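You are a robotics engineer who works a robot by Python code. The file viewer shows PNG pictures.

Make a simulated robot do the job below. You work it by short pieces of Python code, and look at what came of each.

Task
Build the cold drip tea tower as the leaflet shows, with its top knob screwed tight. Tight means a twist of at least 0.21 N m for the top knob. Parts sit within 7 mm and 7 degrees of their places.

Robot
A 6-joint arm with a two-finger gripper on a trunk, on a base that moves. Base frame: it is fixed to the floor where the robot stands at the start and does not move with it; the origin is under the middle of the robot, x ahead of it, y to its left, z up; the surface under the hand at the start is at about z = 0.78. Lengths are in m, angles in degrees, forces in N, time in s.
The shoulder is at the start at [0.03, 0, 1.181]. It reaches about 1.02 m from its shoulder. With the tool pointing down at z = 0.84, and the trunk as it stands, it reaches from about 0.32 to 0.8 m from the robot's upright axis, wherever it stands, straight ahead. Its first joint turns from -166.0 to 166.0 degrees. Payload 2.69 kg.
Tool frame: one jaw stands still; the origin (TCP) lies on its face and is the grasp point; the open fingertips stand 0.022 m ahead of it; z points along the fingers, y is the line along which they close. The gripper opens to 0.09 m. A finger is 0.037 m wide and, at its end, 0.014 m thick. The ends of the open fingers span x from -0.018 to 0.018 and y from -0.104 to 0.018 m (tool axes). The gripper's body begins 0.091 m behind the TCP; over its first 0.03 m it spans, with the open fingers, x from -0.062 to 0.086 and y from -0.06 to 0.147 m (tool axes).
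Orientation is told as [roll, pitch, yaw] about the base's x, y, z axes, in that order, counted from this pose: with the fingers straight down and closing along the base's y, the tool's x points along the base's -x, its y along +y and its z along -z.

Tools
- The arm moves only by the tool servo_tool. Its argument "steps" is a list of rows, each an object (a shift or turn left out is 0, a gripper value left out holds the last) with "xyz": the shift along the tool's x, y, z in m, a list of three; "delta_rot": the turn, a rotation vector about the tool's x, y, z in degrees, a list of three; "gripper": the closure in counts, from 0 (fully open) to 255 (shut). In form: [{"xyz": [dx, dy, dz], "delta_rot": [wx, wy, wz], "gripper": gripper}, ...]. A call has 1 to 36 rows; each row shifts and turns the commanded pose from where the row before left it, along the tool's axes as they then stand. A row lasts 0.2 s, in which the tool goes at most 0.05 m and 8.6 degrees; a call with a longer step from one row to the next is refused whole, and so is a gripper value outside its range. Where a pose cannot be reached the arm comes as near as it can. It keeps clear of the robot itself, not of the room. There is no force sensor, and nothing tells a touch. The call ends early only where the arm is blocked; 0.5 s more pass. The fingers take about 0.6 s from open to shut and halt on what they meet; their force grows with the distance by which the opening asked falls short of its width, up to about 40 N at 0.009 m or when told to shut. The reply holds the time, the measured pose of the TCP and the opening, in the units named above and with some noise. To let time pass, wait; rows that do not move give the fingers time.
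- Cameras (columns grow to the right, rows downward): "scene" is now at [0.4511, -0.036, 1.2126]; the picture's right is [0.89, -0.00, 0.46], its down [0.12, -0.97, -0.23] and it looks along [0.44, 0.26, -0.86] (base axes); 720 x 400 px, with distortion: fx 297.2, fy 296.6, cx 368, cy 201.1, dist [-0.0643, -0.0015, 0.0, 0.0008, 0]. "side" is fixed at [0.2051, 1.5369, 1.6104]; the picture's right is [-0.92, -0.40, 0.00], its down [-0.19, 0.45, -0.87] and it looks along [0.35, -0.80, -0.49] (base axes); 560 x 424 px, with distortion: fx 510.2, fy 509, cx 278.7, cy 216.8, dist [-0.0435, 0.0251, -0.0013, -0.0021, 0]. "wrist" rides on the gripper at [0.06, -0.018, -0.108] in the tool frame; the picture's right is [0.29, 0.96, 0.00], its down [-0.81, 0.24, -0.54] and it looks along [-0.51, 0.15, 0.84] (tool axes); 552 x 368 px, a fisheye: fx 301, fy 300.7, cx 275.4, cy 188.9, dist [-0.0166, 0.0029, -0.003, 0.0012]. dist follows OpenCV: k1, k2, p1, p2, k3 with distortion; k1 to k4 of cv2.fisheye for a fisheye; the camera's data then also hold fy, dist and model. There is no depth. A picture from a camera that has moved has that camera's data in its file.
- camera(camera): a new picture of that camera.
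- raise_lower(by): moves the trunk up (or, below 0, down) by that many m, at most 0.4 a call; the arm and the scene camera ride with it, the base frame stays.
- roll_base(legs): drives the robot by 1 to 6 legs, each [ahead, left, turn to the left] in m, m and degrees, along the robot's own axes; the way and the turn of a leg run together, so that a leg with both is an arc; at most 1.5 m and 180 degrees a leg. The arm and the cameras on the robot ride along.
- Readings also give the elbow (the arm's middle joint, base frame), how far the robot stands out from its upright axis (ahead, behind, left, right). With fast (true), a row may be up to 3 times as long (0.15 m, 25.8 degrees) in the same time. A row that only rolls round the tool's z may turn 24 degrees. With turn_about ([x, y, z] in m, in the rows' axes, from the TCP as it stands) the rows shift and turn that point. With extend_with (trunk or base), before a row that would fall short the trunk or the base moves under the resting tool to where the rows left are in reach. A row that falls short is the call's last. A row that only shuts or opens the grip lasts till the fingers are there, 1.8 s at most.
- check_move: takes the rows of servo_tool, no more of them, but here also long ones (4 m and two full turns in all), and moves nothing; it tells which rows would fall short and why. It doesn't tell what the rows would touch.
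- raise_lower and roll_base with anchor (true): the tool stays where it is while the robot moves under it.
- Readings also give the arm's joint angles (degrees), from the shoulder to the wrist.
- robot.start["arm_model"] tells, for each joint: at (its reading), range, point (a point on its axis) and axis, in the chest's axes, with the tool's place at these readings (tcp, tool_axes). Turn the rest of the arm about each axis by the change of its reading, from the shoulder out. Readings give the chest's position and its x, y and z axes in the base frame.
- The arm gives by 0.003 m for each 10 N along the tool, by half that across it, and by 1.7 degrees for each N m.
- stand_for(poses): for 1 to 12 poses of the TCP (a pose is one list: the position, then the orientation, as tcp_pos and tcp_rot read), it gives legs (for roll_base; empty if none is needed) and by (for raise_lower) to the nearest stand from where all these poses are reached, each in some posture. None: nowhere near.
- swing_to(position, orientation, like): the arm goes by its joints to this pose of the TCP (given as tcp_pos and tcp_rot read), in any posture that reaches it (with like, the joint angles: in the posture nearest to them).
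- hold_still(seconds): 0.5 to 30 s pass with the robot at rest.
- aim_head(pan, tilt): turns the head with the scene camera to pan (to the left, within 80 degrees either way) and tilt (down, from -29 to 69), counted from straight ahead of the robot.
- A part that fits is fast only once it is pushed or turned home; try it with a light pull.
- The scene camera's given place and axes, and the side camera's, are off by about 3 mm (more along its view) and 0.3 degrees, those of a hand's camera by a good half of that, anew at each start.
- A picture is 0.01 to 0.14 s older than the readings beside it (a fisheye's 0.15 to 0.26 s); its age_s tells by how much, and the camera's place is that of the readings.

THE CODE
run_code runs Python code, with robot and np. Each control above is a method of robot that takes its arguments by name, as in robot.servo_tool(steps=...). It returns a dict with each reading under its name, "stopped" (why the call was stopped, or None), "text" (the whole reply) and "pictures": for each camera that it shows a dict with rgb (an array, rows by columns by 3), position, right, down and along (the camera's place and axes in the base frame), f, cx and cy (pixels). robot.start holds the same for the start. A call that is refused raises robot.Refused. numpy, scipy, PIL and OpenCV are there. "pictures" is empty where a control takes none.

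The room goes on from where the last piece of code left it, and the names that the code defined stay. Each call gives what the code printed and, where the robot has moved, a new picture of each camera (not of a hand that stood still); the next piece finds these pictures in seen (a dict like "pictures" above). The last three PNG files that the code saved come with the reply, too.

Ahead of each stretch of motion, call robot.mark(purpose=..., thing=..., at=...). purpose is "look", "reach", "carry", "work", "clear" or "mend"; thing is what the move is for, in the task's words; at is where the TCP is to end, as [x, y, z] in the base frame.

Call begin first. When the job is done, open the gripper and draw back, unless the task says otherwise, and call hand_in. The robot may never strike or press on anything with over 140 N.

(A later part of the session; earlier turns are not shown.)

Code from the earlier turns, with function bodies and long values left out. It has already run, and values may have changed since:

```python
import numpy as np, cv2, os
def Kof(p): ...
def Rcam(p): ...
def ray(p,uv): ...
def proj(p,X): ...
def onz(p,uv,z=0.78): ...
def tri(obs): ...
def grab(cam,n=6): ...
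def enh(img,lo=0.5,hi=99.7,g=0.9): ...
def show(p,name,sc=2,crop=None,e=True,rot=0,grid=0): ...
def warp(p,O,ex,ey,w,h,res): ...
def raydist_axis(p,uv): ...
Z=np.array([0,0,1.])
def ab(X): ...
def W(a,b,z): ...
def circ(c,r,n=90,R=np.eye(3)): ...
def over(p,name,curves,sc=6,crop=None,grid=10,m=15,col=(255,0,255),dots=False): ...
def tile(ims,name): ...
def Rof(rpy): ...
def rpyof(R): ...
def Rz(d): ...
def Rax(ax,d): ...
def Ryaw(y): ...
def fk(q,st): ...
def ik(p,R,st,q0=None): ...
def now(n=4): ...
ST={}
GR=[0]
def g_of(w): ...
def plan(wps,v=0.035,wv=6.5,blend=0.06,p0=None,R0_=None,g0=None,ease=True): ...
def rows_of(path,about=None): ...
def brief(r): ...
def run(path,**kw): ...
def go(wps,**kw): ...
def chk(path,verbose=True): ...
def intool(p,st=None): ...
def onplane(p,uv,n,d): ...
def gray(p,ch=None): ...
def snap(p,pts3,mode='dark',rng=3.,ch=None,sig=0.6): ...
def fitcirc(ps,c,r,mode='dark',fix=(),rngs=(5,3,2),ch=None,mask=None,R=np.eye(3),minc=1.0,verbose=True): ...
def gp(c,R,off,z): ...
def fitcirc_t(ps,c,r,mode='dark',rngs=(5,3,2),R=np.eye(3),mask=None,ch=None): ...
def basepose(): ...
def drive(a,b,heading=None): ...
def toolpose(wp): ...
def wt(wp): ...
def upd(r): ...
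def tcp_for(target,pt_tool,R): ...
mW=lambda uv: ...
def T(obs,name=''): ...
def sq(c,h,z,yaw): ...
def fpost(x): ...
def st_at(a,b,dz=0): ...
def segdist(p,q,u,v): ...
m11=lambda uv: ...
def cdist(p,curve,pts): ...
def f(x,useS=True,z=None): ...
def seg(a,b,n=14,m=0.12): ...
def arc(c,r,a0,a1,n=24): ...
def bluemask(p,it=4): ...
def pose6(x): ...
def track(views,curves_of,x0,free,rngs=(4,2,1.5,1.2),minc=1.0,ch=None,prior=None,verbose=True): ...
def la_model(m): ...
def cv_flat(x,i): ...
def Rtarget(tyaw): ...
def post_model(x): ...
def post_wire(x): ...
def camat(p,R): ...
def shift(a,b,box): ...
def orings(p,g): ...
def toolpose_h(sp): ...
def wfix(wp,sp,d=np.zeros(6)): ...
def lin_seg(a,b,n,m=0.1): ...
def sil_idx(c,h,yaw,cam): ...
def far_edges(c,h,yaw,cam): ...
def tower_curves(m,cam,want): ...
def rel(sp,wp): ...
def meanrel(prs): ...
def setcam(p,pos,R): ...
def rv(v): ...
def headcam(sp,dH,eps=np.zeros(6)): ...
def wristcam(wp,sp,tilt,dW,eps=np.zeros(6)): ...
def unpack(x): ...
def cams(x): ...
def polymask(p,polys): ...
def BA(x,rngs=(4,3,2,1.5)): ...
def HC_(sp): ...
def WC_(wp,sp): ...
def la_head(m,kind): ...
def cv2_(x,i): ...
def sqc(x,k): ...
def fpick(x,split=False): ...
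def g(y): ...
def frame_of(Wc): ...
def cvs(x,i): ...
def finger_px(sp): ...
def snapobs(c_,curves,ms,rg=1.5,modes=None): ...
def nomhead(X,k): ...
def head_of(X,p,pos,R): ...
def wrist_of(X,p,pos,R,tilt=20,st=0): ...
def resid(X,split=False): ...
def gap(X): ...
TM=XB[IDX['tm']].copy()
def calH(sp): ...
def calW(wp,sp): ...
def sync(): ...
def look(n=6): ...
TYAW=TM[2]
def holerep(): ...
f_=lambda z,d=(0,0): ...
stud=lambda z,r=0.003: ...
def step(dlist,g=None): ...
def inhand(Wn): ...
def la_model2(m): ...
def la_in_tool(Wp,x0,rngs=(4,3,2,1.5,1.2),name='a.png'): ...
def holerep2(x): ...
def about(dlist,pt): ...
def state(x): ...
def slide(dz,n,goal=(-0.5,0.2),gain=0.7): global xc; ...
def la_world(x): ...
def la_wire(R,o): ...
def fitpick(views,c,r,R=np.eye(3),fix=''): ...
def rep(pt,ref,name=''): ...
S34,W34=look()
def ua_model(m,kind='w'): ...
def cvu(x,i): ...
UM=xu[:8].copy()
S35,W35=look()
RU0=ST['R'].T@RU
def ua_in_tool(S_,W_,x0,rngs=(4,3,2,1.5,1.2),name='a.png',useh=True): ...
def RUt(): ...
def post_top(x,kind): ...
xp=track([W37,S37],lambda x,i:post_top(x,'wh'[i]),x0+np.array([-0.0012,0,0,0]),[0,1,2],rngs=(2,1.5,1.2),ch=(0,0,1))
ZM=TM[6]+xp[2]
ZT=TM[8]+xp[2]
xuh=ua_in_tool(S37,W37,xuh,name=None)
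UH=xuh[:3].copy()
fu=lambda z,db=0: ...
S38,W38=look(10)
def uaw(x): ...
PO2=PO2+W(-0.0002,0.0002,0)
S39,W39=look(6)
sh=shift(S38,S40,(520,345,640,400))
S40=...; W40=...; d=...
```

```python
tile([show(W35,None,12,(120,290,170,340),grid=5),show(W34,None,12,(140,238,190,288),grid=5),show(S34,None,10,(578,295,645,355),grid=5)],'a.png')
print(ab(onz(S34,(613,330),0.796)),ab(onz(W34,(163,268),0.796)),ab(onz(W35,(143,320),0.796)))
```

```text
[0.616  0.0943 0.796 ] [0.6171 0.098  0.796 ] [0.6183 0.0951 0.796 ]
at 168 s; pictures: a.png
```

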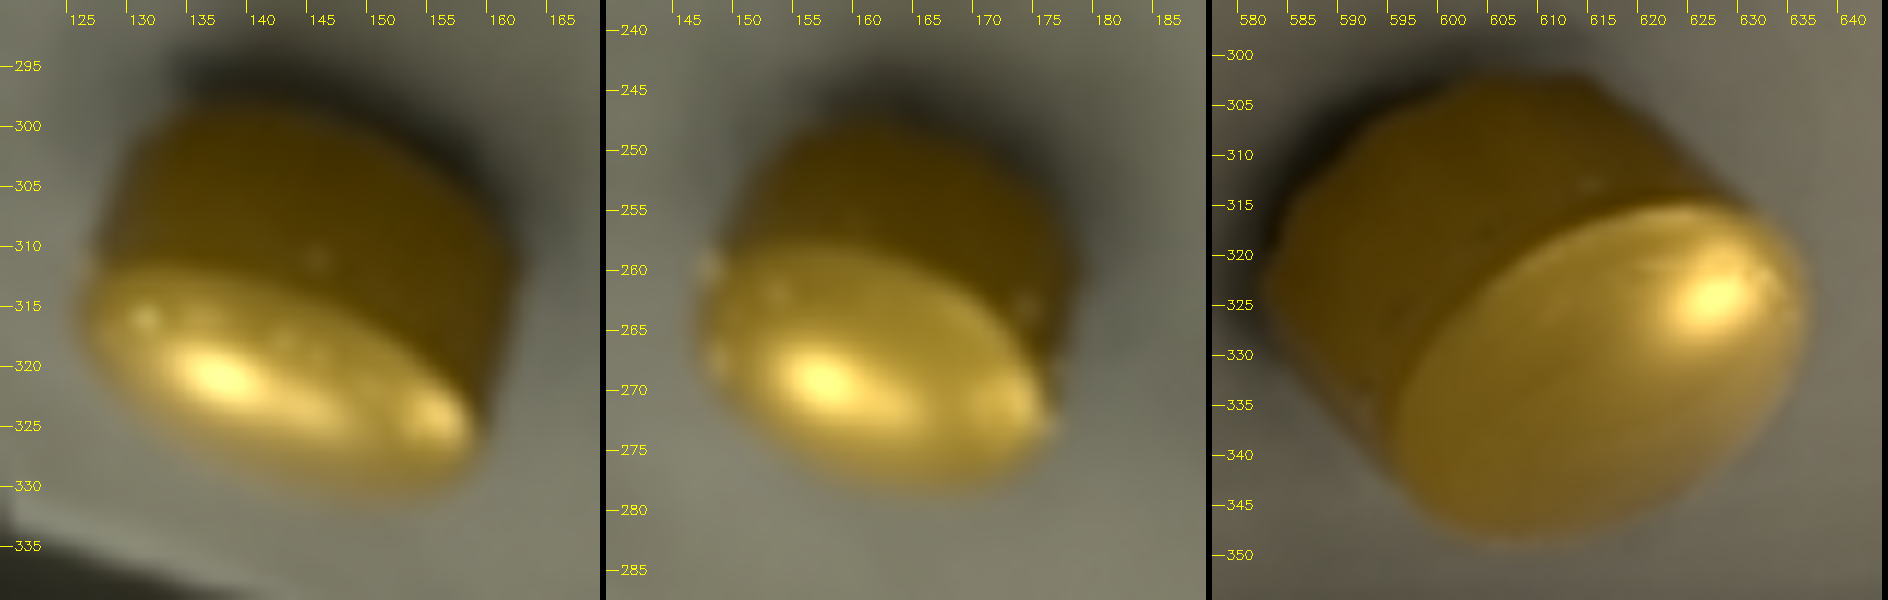

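```python
KT,rkn=fitpick([(W35,[(140,311.7),(126,316),(158.8,325),(150,316)]),(W34,[(160,258.3),(147,264),(176,271),(170,262)]),(S34,[(622,315),(595.5,336),(606,321),(636,324)])],W(0.617,0.096,0.796),0.014)
KB,rkb=fitpick([(W35,[(140,297.7),(152,301),(161,308),(131,301)]),(W34,[(162,247.3),(172,251)]),(S34,[(610,301.7),(590,310.5),(583,322)])],np.r_[KT[:2],0.78],0.014,fix='xy')
p0=ST['p'].copy(); R=ST['R'].copy(); Rn=Ryaw(152)
robot.mark(purpose="clear",thing="upper arm",at=(p0+Z*0.05+R[:,1]*0.004).tolist())
path=[(p0,R,GR[0]),(p0+Z*0.001,R,g_of(0.046)),(p0+R[:,1]*0.002+Z*0.002,R,g_of(0.053)),(p0+R[:,1]*0.004+Z*0.006,R,g_of(0.056)),(p0+R[:,1]*0.004+Z*0.02,R,g_of(0.056)),(p0+R[:,1]*0.004+Z*0.04,R,g_of(0.056))]
r=run(path)
S41,W41=look(4)
ph=gp(KT,Rn,rkn+0.007,0.865)
robot.mark(purpose="reach",thing="top knob",at=gp(KT,Rn,rkn,0.8045).tolist())
path=plan([(W(0.84,-0.52,1.115),Ryaw(102),g_of(0.05)),(np.r_[ph[:2],1.10],Rn,g_of(0.042)),(ph,Rn)],blend=0.08,v=0.038)
print(len(path),[ab(p).round(2).tolist() for p,R,g in path[::3]])
r=run(path)
r=upd(robot.hold_still(seconds=0.5))
S42,W42=look(8)
tile([over(W42,None,[circ(KT,rkn),circ(KB,rkb)],sc=10,dots=True),over(S42,None,[circ(KT,rkn),circ(KB,rkb)],sc=10,dots=True)],'a.png')
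tile([show(W41,None,4,(150,60,320,260),grid=10),show(S41,None,4,(300,200,600,400),grid=10)],'b.png')
```

```text
pick fit ab [0.619  0.0992 0.7948] r 0.0145 res 1.36
pick fit ab [0.619  0.0992 0.7813] r 0.0147 res 0.61
t 169.6 abz [ 0.8976 -0.6703  1.1076] rpy [0.9, 0.2, 106.4] w 0.0555 q [1.4, 44.5, 0.0, 66.1, -0.4, 69.9, -109.4] stopped None
  err mm [ 1.3 -2.  -0.5] deg [-0.11  0.43 -0.02]
31 [[0.9, -0.67, 1.11], [0.87, -0.6, 1.11], [0.83, -0.5, 1.11], [0.79, -0.39, 1.11], [0.75, -0.29, 1.11], [0.71, -0.19, 1.11], [0.67, -0.08, 1.1], [0.63, 0.02, 1.1], [0.61, 0.08, 1.05], [0.61, 0.08, 0.94], [0.61, 0.08, 0.86]]
t 176.6 abz [0.6054 0.0815 0.8638] rpy [-0.1, 0.4, 162.6] w 0.0422 q [-70.5, 64.2, 0.0, 67.2, -0.6, 48.3, -93.4] stopped None
  err mm [-3.5  1.3 -1.2] deg [-0.17 -0.57  0.14]
at 177 s; pictures: scene, wrist, side, a.png, b.png
```

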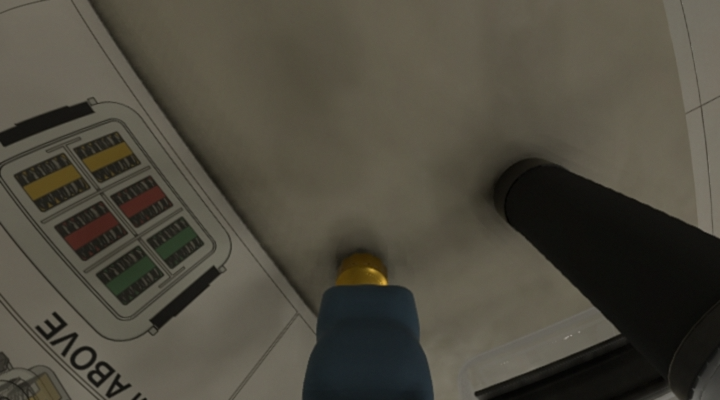

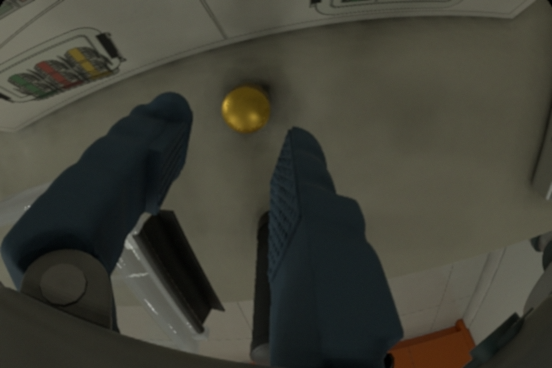

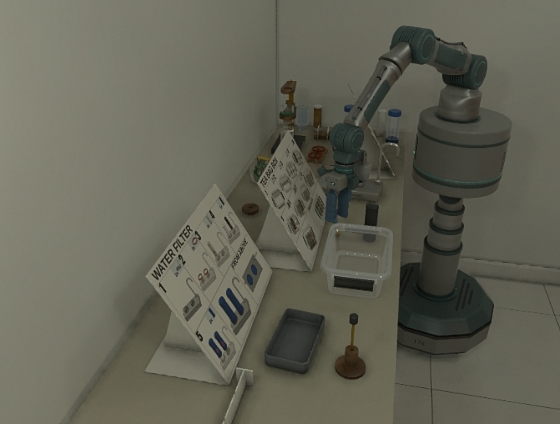

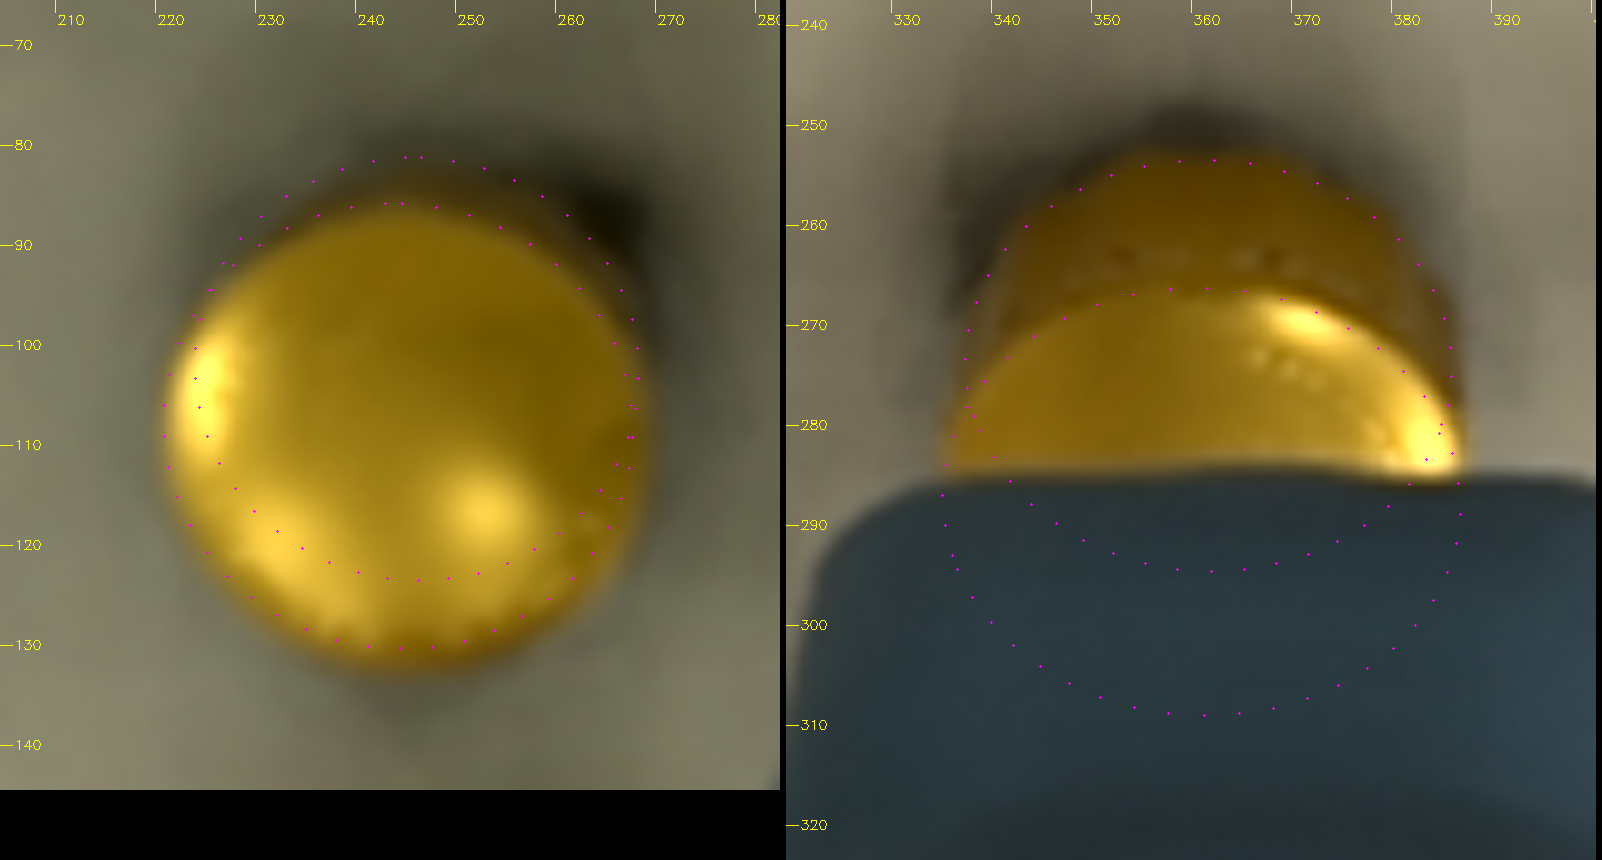

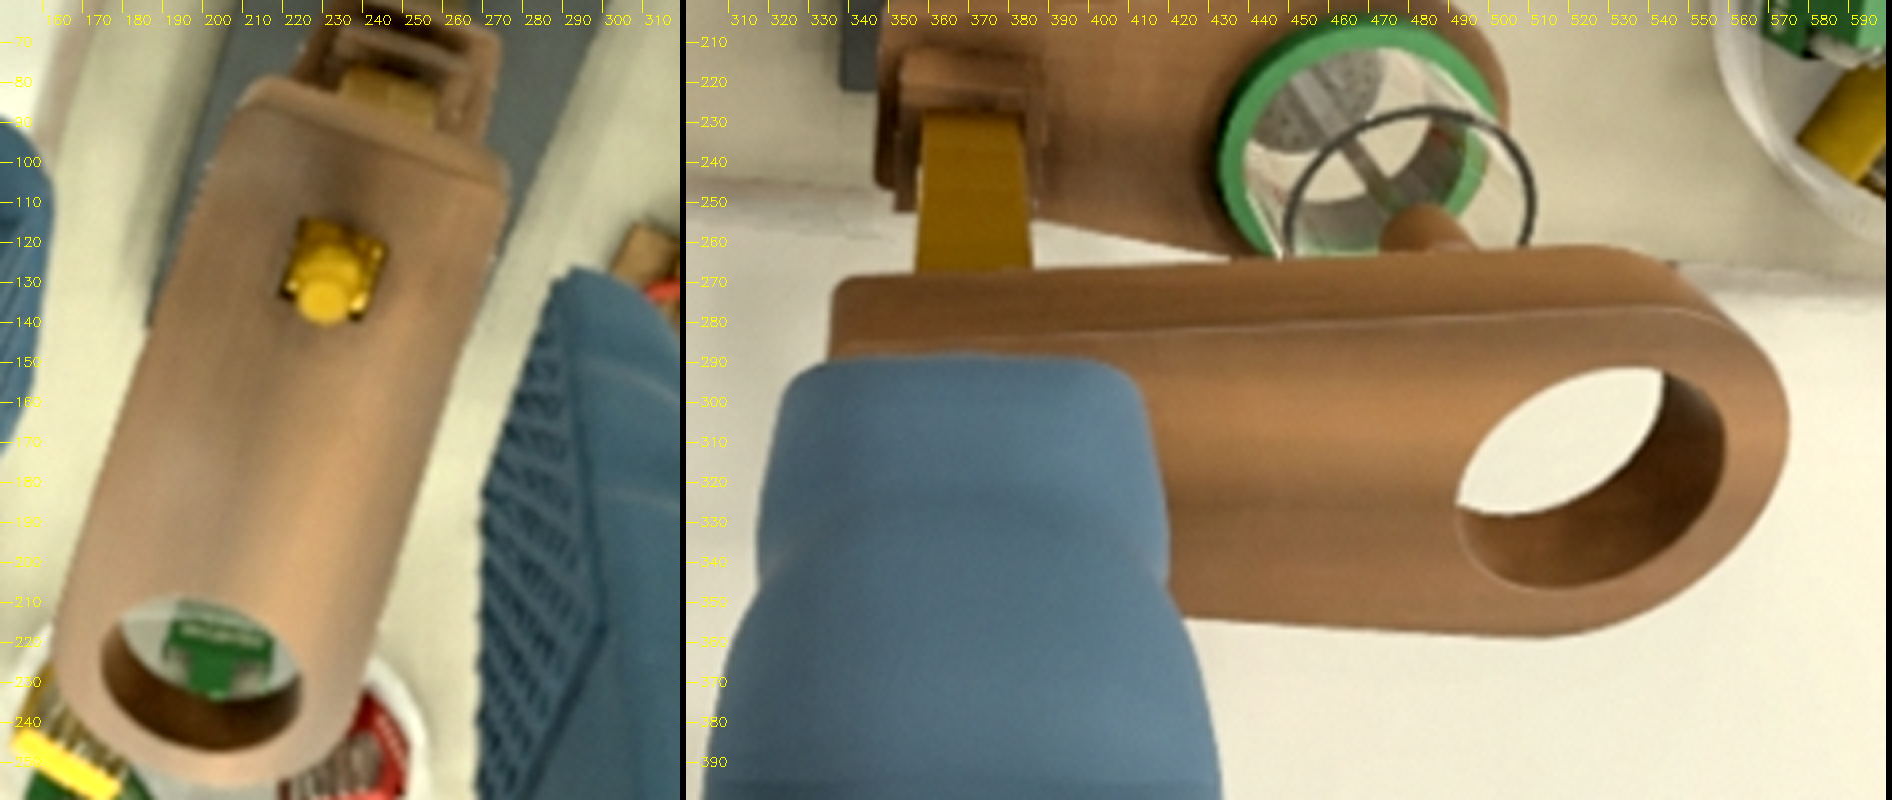

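```python
print(ST['p'],ab(ST['p']),KT)
```

```text
[0.5806 0.1905 0.8639] [0.6056 0.0815 0.8639] [0.5905 0.2103 0.7948]
at 177 s; pictures: none, as the robot has not moved
```

```python
c,r=fitpick([(W42,[(245,86.5),(220.7,107),(269.7,108)]),(S42,[(360,266.3),(335,284),(387,284)])],KT,0.0148)
print(ab(KT))
a=over(W42,None,[circ(KT,0.0148),circ(KT-Z*0.0148,0.0148)],sc=8,m=25,dots=True)
b=over(S42,None,[circ(KT,0.0148),circ(KT-Z*0.0148,0.0148)],sc=8,m=25,dots=True)
tile([a,b],'k.png')
show(S42,'s.png',2); show(W42,'w.png',2)
```

```text
pick fit ab [0.6185 0.0986 0.7967] r 0.0149 res 0.29
[0.619  0.0992 0.7948]
at 177 s; pictures: k.png, s.png, w.png
```

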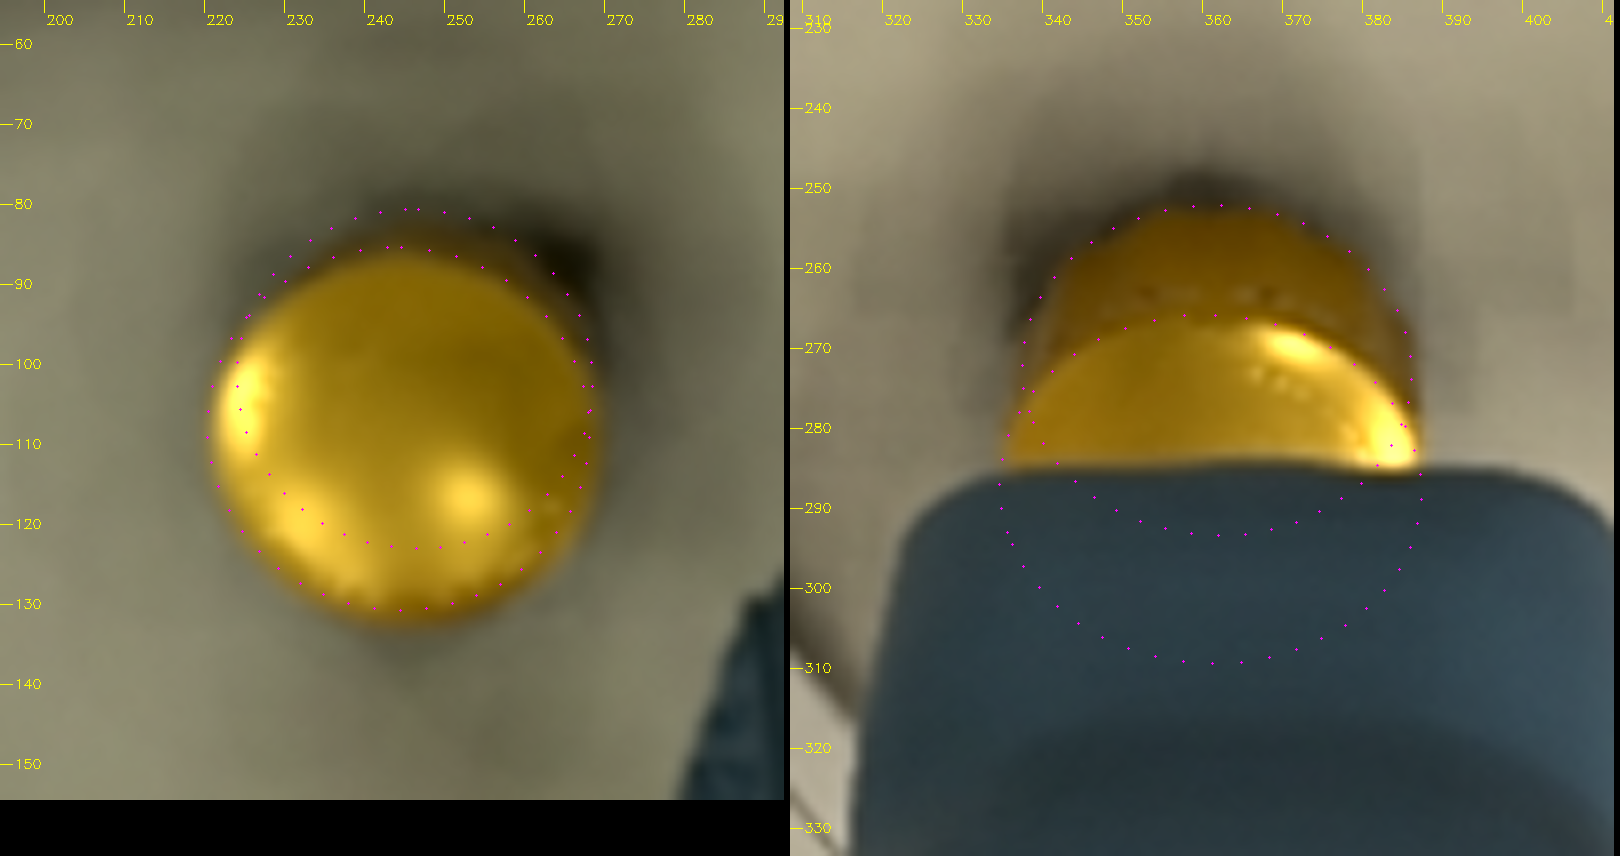

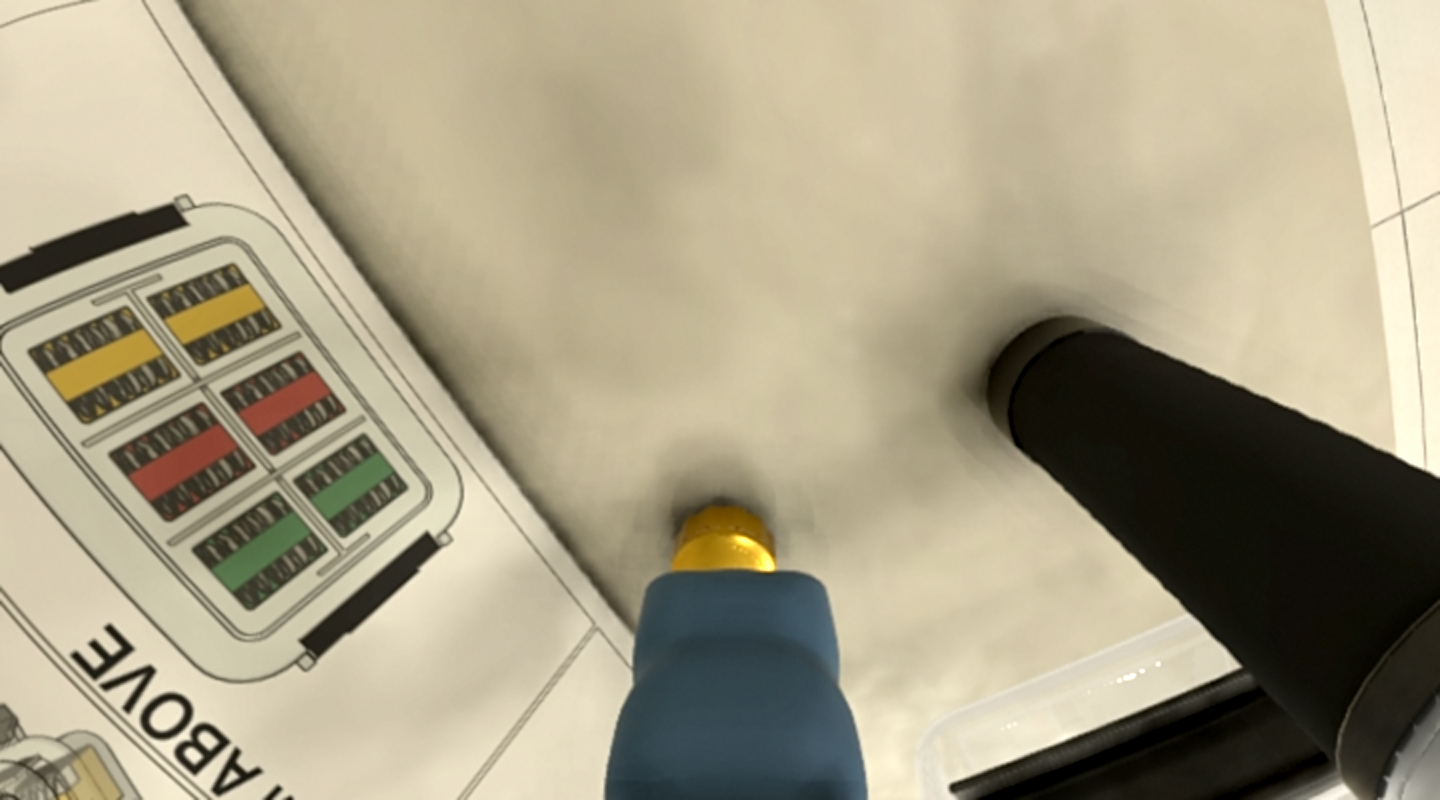

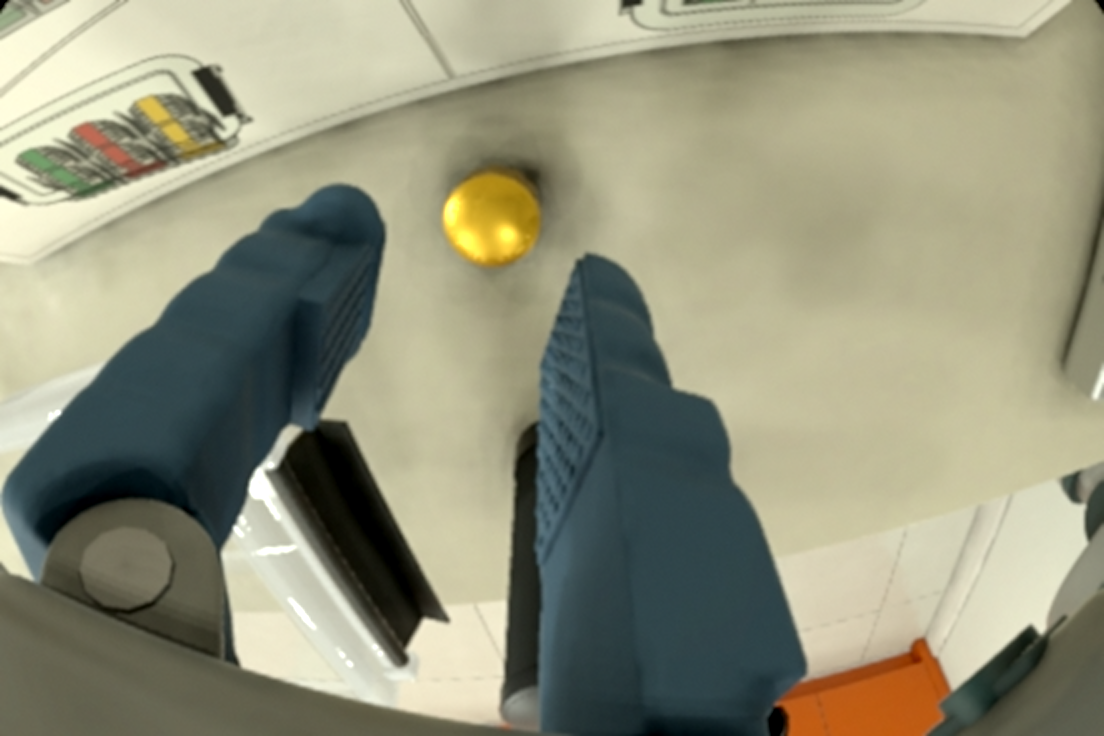

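```python
sd=grab('side',4)
uv=proj(sd,ST['p'])[0]; print(uv)
show(sd,'sd.png',5,(uv[0]-110,uv[1]-120,uv[0]+110,uv[1]+60))
Rn=Ryaw(152)
cy_=W(0.508,0.097,0.90); print(Rn.T@(cy_-gp(KT,Rn,0.0155,0.805)))
over(S42,'s.png',[circ(W(0.508,0.097,0.78),0.018),circ(W(0.508,0.097,0.90),0.018)],sc=2,crop=(0,0,720,400),grid=0)
```

```text
[340.4568 209.993 ]
[-0.0969  0.0386 -0.095 ]
at 177 s; pictures: sd.png, s.png
```

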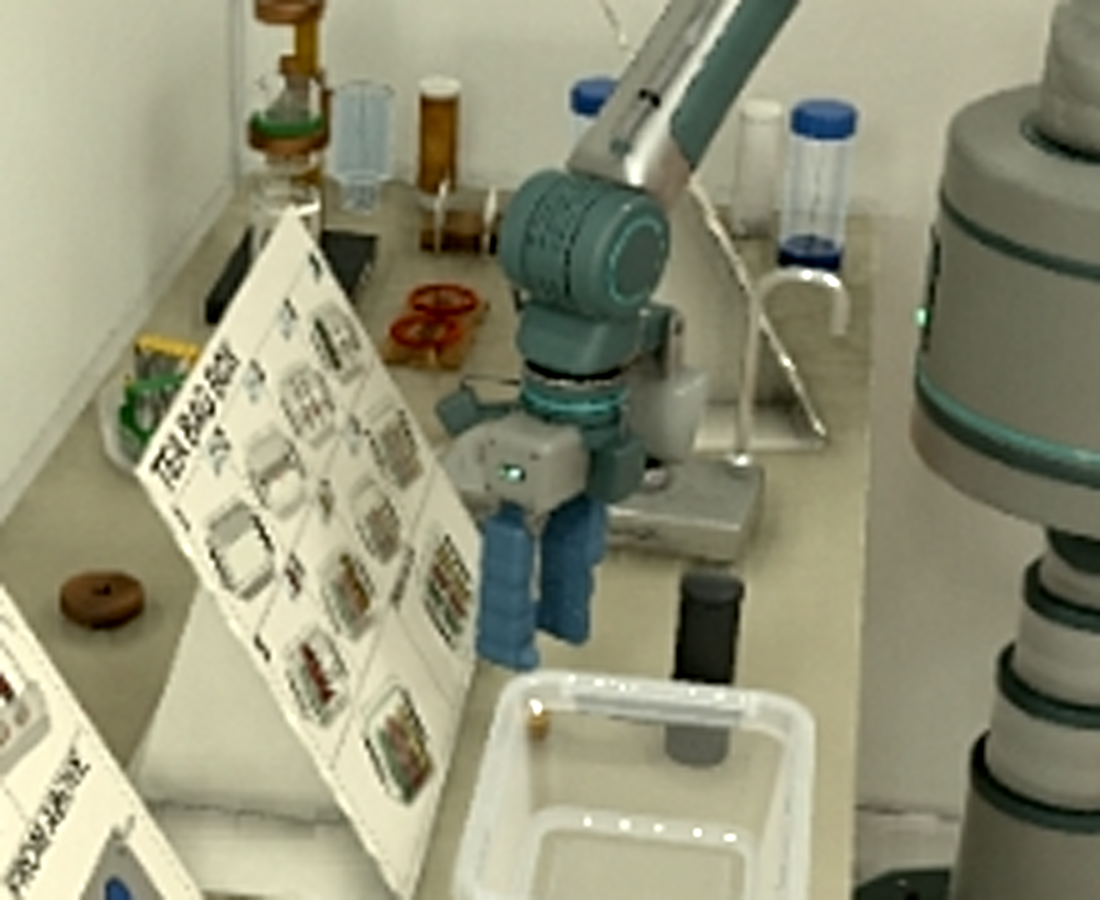

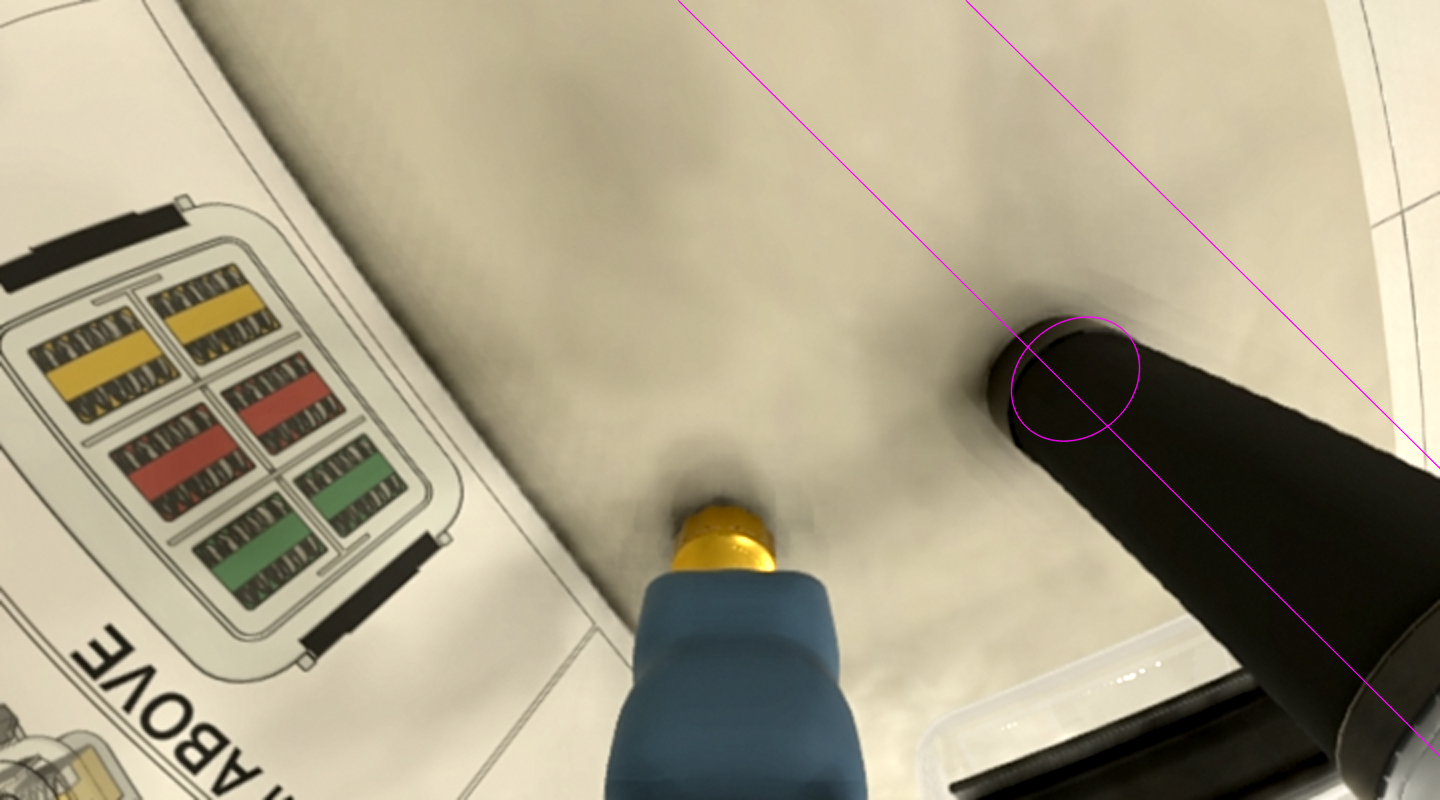

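```python
KT=W(0.6186,0.0988,0.7955); RK=0.0149
p1=gp(KT,Rn,RK+0.004,0.822); p2=gp(KT,Rn,RK+0.002,0.807)
robot.mark(purpose='reach',thing='top knob',at=gp(KT,Rn,RK,0.8052).tolist())
r=run(plan([(p1,Rn),(p2,Rn)],v=0.015,blend=0.01))
print(ST['R'].T@(KT-ST['p']), ab(ST['p']))
S43,W43=look()
a=over(W43,None,[circ(KT,RK),circ(KT-Z*0.0155,RK)],sc=5,m=45,dots=True)
b=over(S43,None,[circ(KT,RK),circ(KT-Z*0.0155,RK)],sc=5,m=45,dots=True)
tile([a,b],'k.png')
```

```text
t 178.6 abz [0.6118 0.0832 0.8076] rpy [-0.3, -0.2, 162.6] w 0.0422 q [-69.9, 70.6, 0.0, 63.0, 0.3, 46.0, -94.6] stopped None
  err mm [ 1.1 -0.7  0.6] deg [ 0.1  -0.02  0.14]
[-0.0013 -0.017   0.0122] [0.6118 0.0832 0.8076]
at 179 s; pictures: scene, wrist, side, k.png
```

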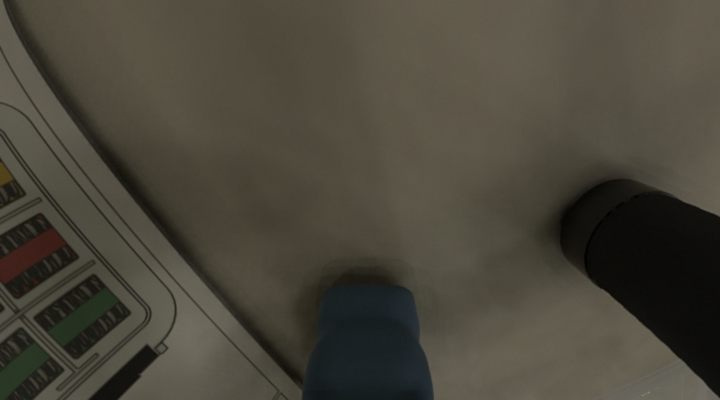

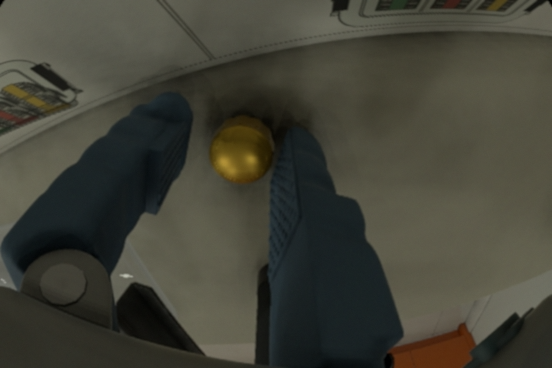

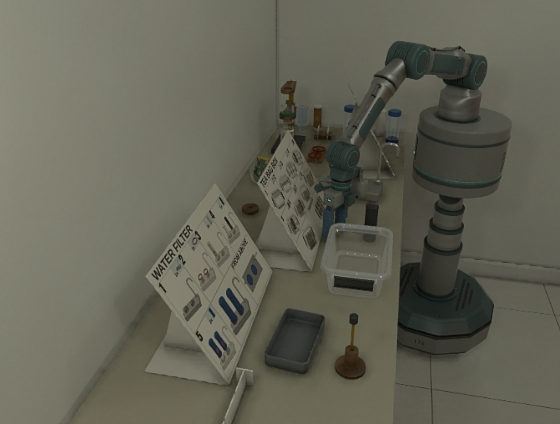

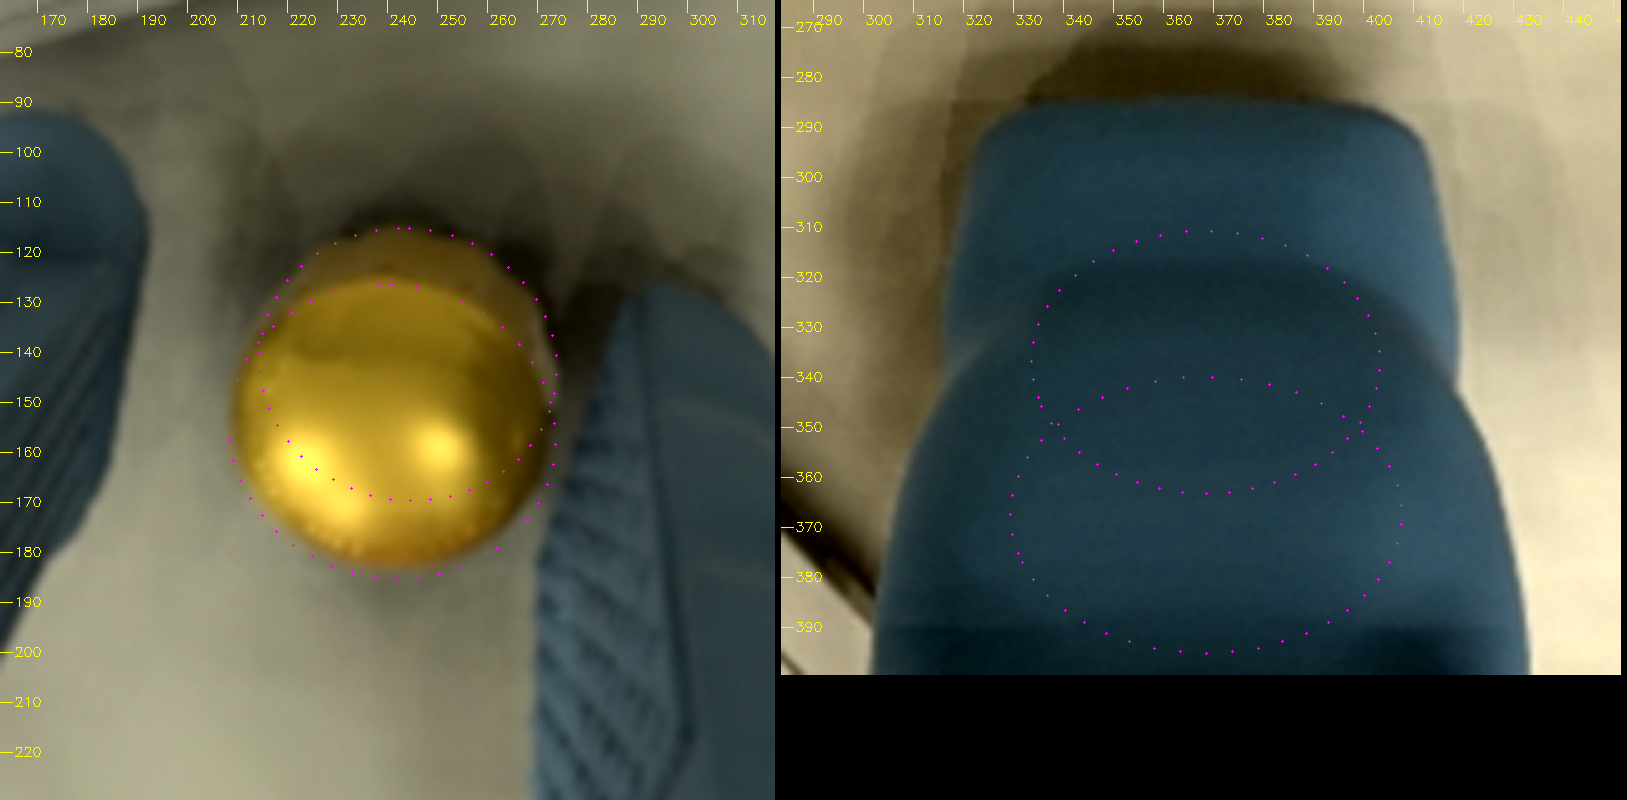

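```python
R=ST['R']; d=ab(R@np.array([-0.0007,-0.0017,0]))*1000; d[2]=-2.5
p0=ST['p'].copy(); p1=p0+W(*d)/1000
path=[(p0,R,GR[0]),(p1,Rn,g_of(0.037)),(p1,Rn,g_of(0.031)),(p1,Rn,g_of(0.027)),(p1,Rn,g_of(0.022))]
r=run(path)
r=upd(robot.hold_still(seconds=0.5)); print(ST['opening'] if 'opening' in ST else [k for k in ST])
print(ST['R'].T@(KT-ST['p']), ab(ST['p']))
S44,W44=look()
a=over(W44,'k.png',[circ(KT,RK),circ(KT-Z*0.0155,RK)],sc=7,m=45,dots=True)
```

```text
t 180.5 abz [0.6121 0.0855 0.8042] rpy [0.0, -0.3, 162.5] w 0.0284 q [-70.0, 71.5, 0.0, 61.7, 0.4, 46.7, -94.7] stopped None
  err mm [ 0.1  0.5 -0.9] deg [-0.12  0.19  0.14]
['stopped', 'text', 't', 'tcp_pos', 'tcp_rot', 'grip_width', 'joint angles', 'elbow', 'trunk travel left (down, up)', 'robot x, y, heading', 'stands out', 'chest position', 'chest axes', 'head pan, tilt', 'pictures', 'p', 'R']
[-0.0004 -0.0148  0.0088] [0.6121 0.0855 0.8043]
at 181 s; pictures: scene, wrist, side, k.png
```

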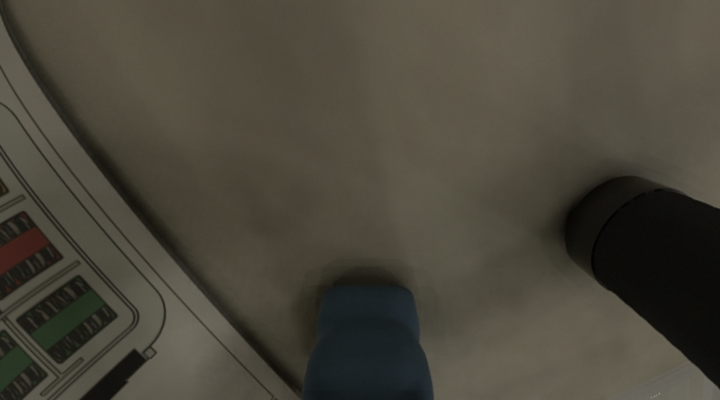

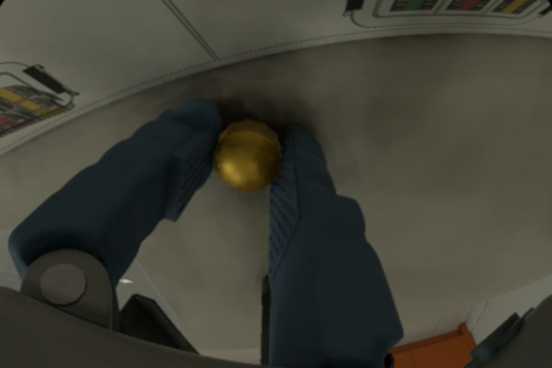

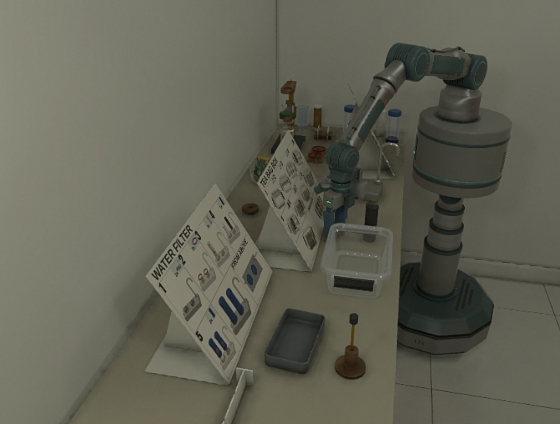

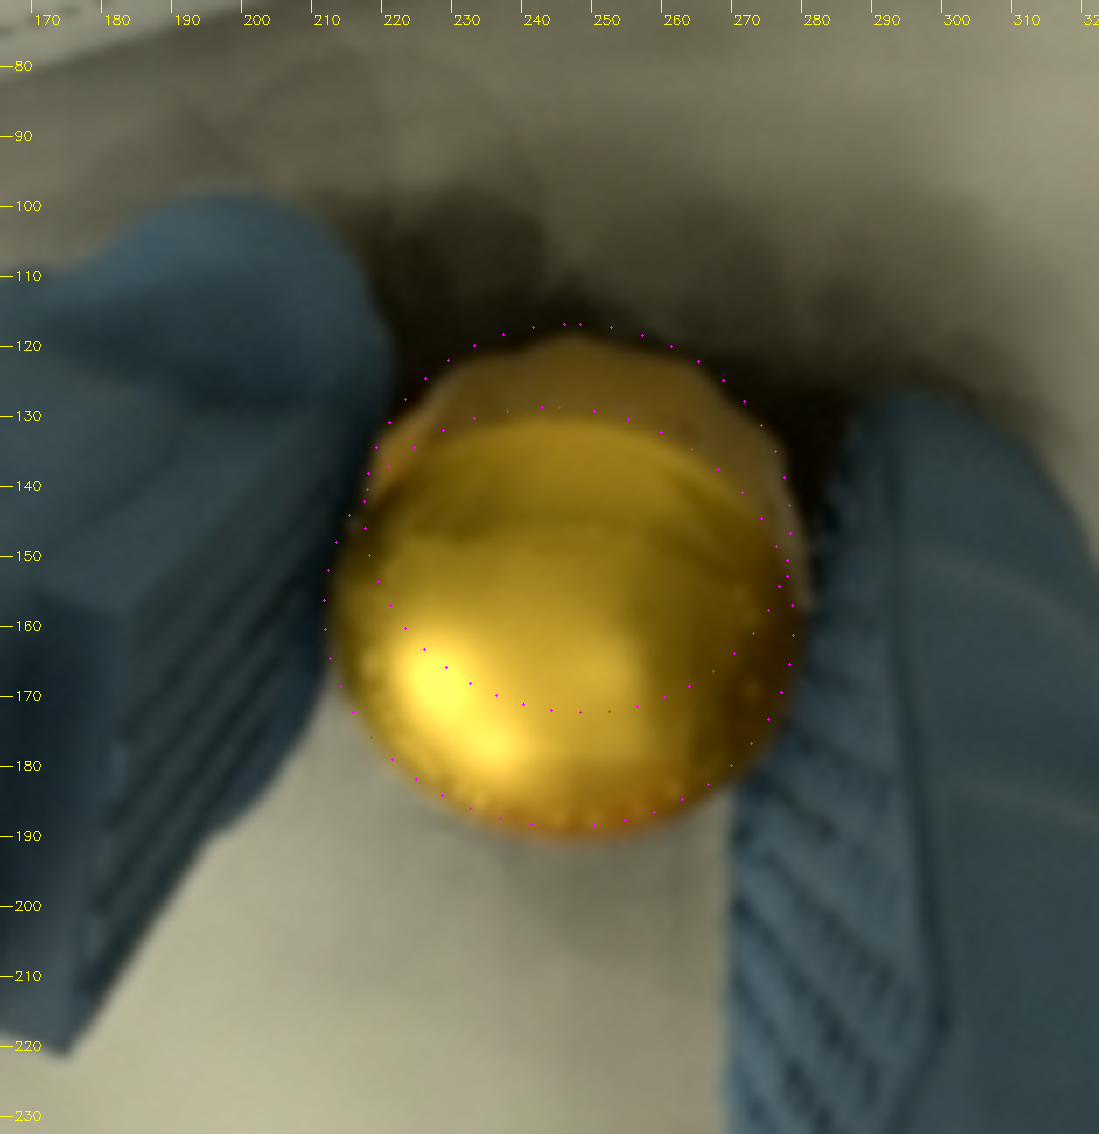

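```python
st44=dict(ST)
wi=intool(W44)
c,r=fitpick([(wi,[(246,130.3),(213,158),(280,160),(247,191),(225,183),(268,183.5)])],np.array([0,-0.0148,0.0088]),0.0149,fix='z')
print(c,r)
KN=np.array([c[0],c[1],ST['p'][2]-0.78]); print('knob bottom centre in tool',KN)
tgt=W(0.9213,-0.6657,1.0697)
ph=tcp_for(tgt+Z*0.052,KN,Rn)
p0=ST['p']
wps=[(p0+Z*0.03,Rn),(W(0.612,0.07,1.0),Rn),(W(0.64,-0.06,1.14),Rn),(W(0.80,-0.45,1.17),Rn),(ph+Z*0.015,Rn),(ph,Rn)]
path=plan(wps,v=0.044,blend=0.08); print(len(path)); chk(path)
```

```text
pick fit ab [-0.0037 -0.0138  0.0088] r 0.015 res 0.54
[-0.0011 -0.0142  0.0088] 0.014981106947195951
knob bottom centre in tool [-0.0011 -0.0142  0.0243]
28
0 [0.6121 0.0855 0.8043] [-70.  72.   0.  61.   0.  47. -95.] 0.0 elbow [ 0.45 -0.17  1.27]
4 [0.6121 0.0757 0.9347] [-69.  58.   0.  69.   0.  53. -95.] 0.0 elbow [ 0.44 -0.2   1.36]
8 [ 0.6276 -0.0024  1.078 ] [ -64.   39.    0.   80.    0.   60. -100.] 0.0 elbow [ 0.42 -0.27  1.47]
12 [ 0.6731 -0.1407  1.1462] [ -52.   26.    0.   92.    0.   62. -112.] 0.0 elbow [ 0.41 -0.36  1.53]
16 [ 0.7386 -0.3003  1.1585] [ -34.   22.    0.   96.    0.   61. -130.] 0.0 elbow [ 0.42 -0.43  1.54]
20 [ 0.8059 -0.4591  1.168 ] [ -17.   26.    0.   89.    0.   65. -148.] 0.0 elbow [ 0.45 -0.49  1.53]
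24 [ 0.8828 -0.6139  1.1636] [  -2.   39.    0.   69.    0.   73. -162.] 0.0 elbow [ 0.52 -0.55  1.47]
27 [ 0.9156 -0.6788  1.146 ] [   2.   47.    0.   55.    0.   77. -167.] 0.0 elbow [ 0.55 -0.58  1.43]
every row is in reach
at 181 s; pictures: scene, wrist, side
```

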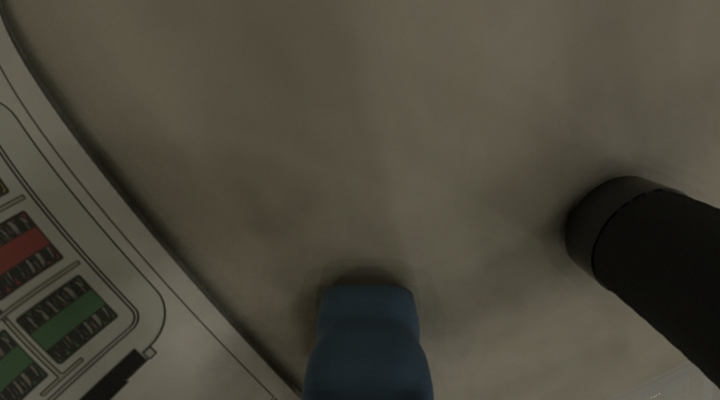

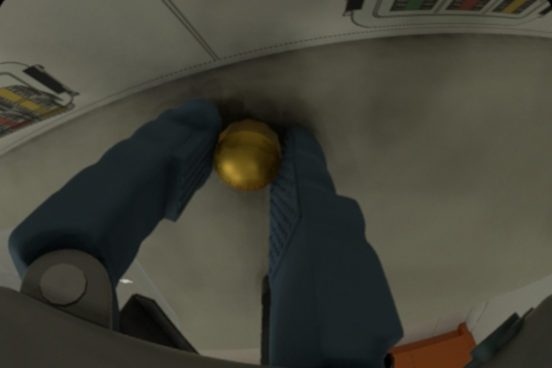

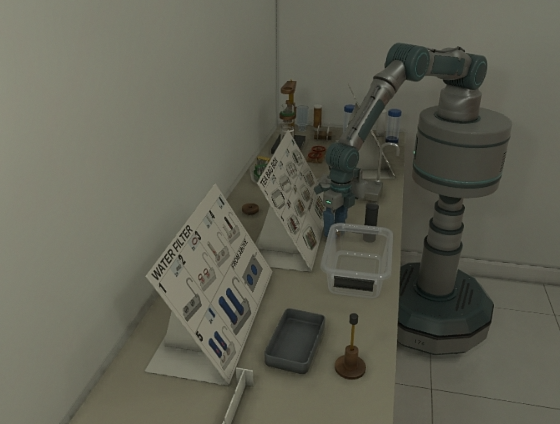

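```python
robot.mark(purpose='carry',thing='top knob',at=tcp_for(tgt-Z*0.003,KN,Rn).tolist())
r=run(path)
r=upd(robot.hold_still(seconds=0.5))
S45,W45=look(8)
print('in-hand shift',shift(W44,W45,(225,135,270,185)))
cv=[circ(tgt,0.003),circ(tgt-Z*0.001,0.004),circ(W(0.9213,-0.6657,1.0555),0.004)]
a=over(W45,None,cv,sc=10,m=30,dots=True)
b=over(S45,None,cv,sc=10,m=30,dots=True)
tile([a,b],'k.png')
```

```text
t 187.6 abz [ 0.9139 -0.6802  1.1399] rpy [-0.4, -0.5, 162.1] w 0.0284 q [2.2, 46.1, 0.0, 58.0, 0.5, 75.9, -166.2] stopped None
  err mm [-1.8 -1.4 -6.2] deg [ 0.32  0.1  -0.35]
in-hand shift [9.1651 4.8952]
at 188 s; pictures: scene, wrist, side, k.png
```

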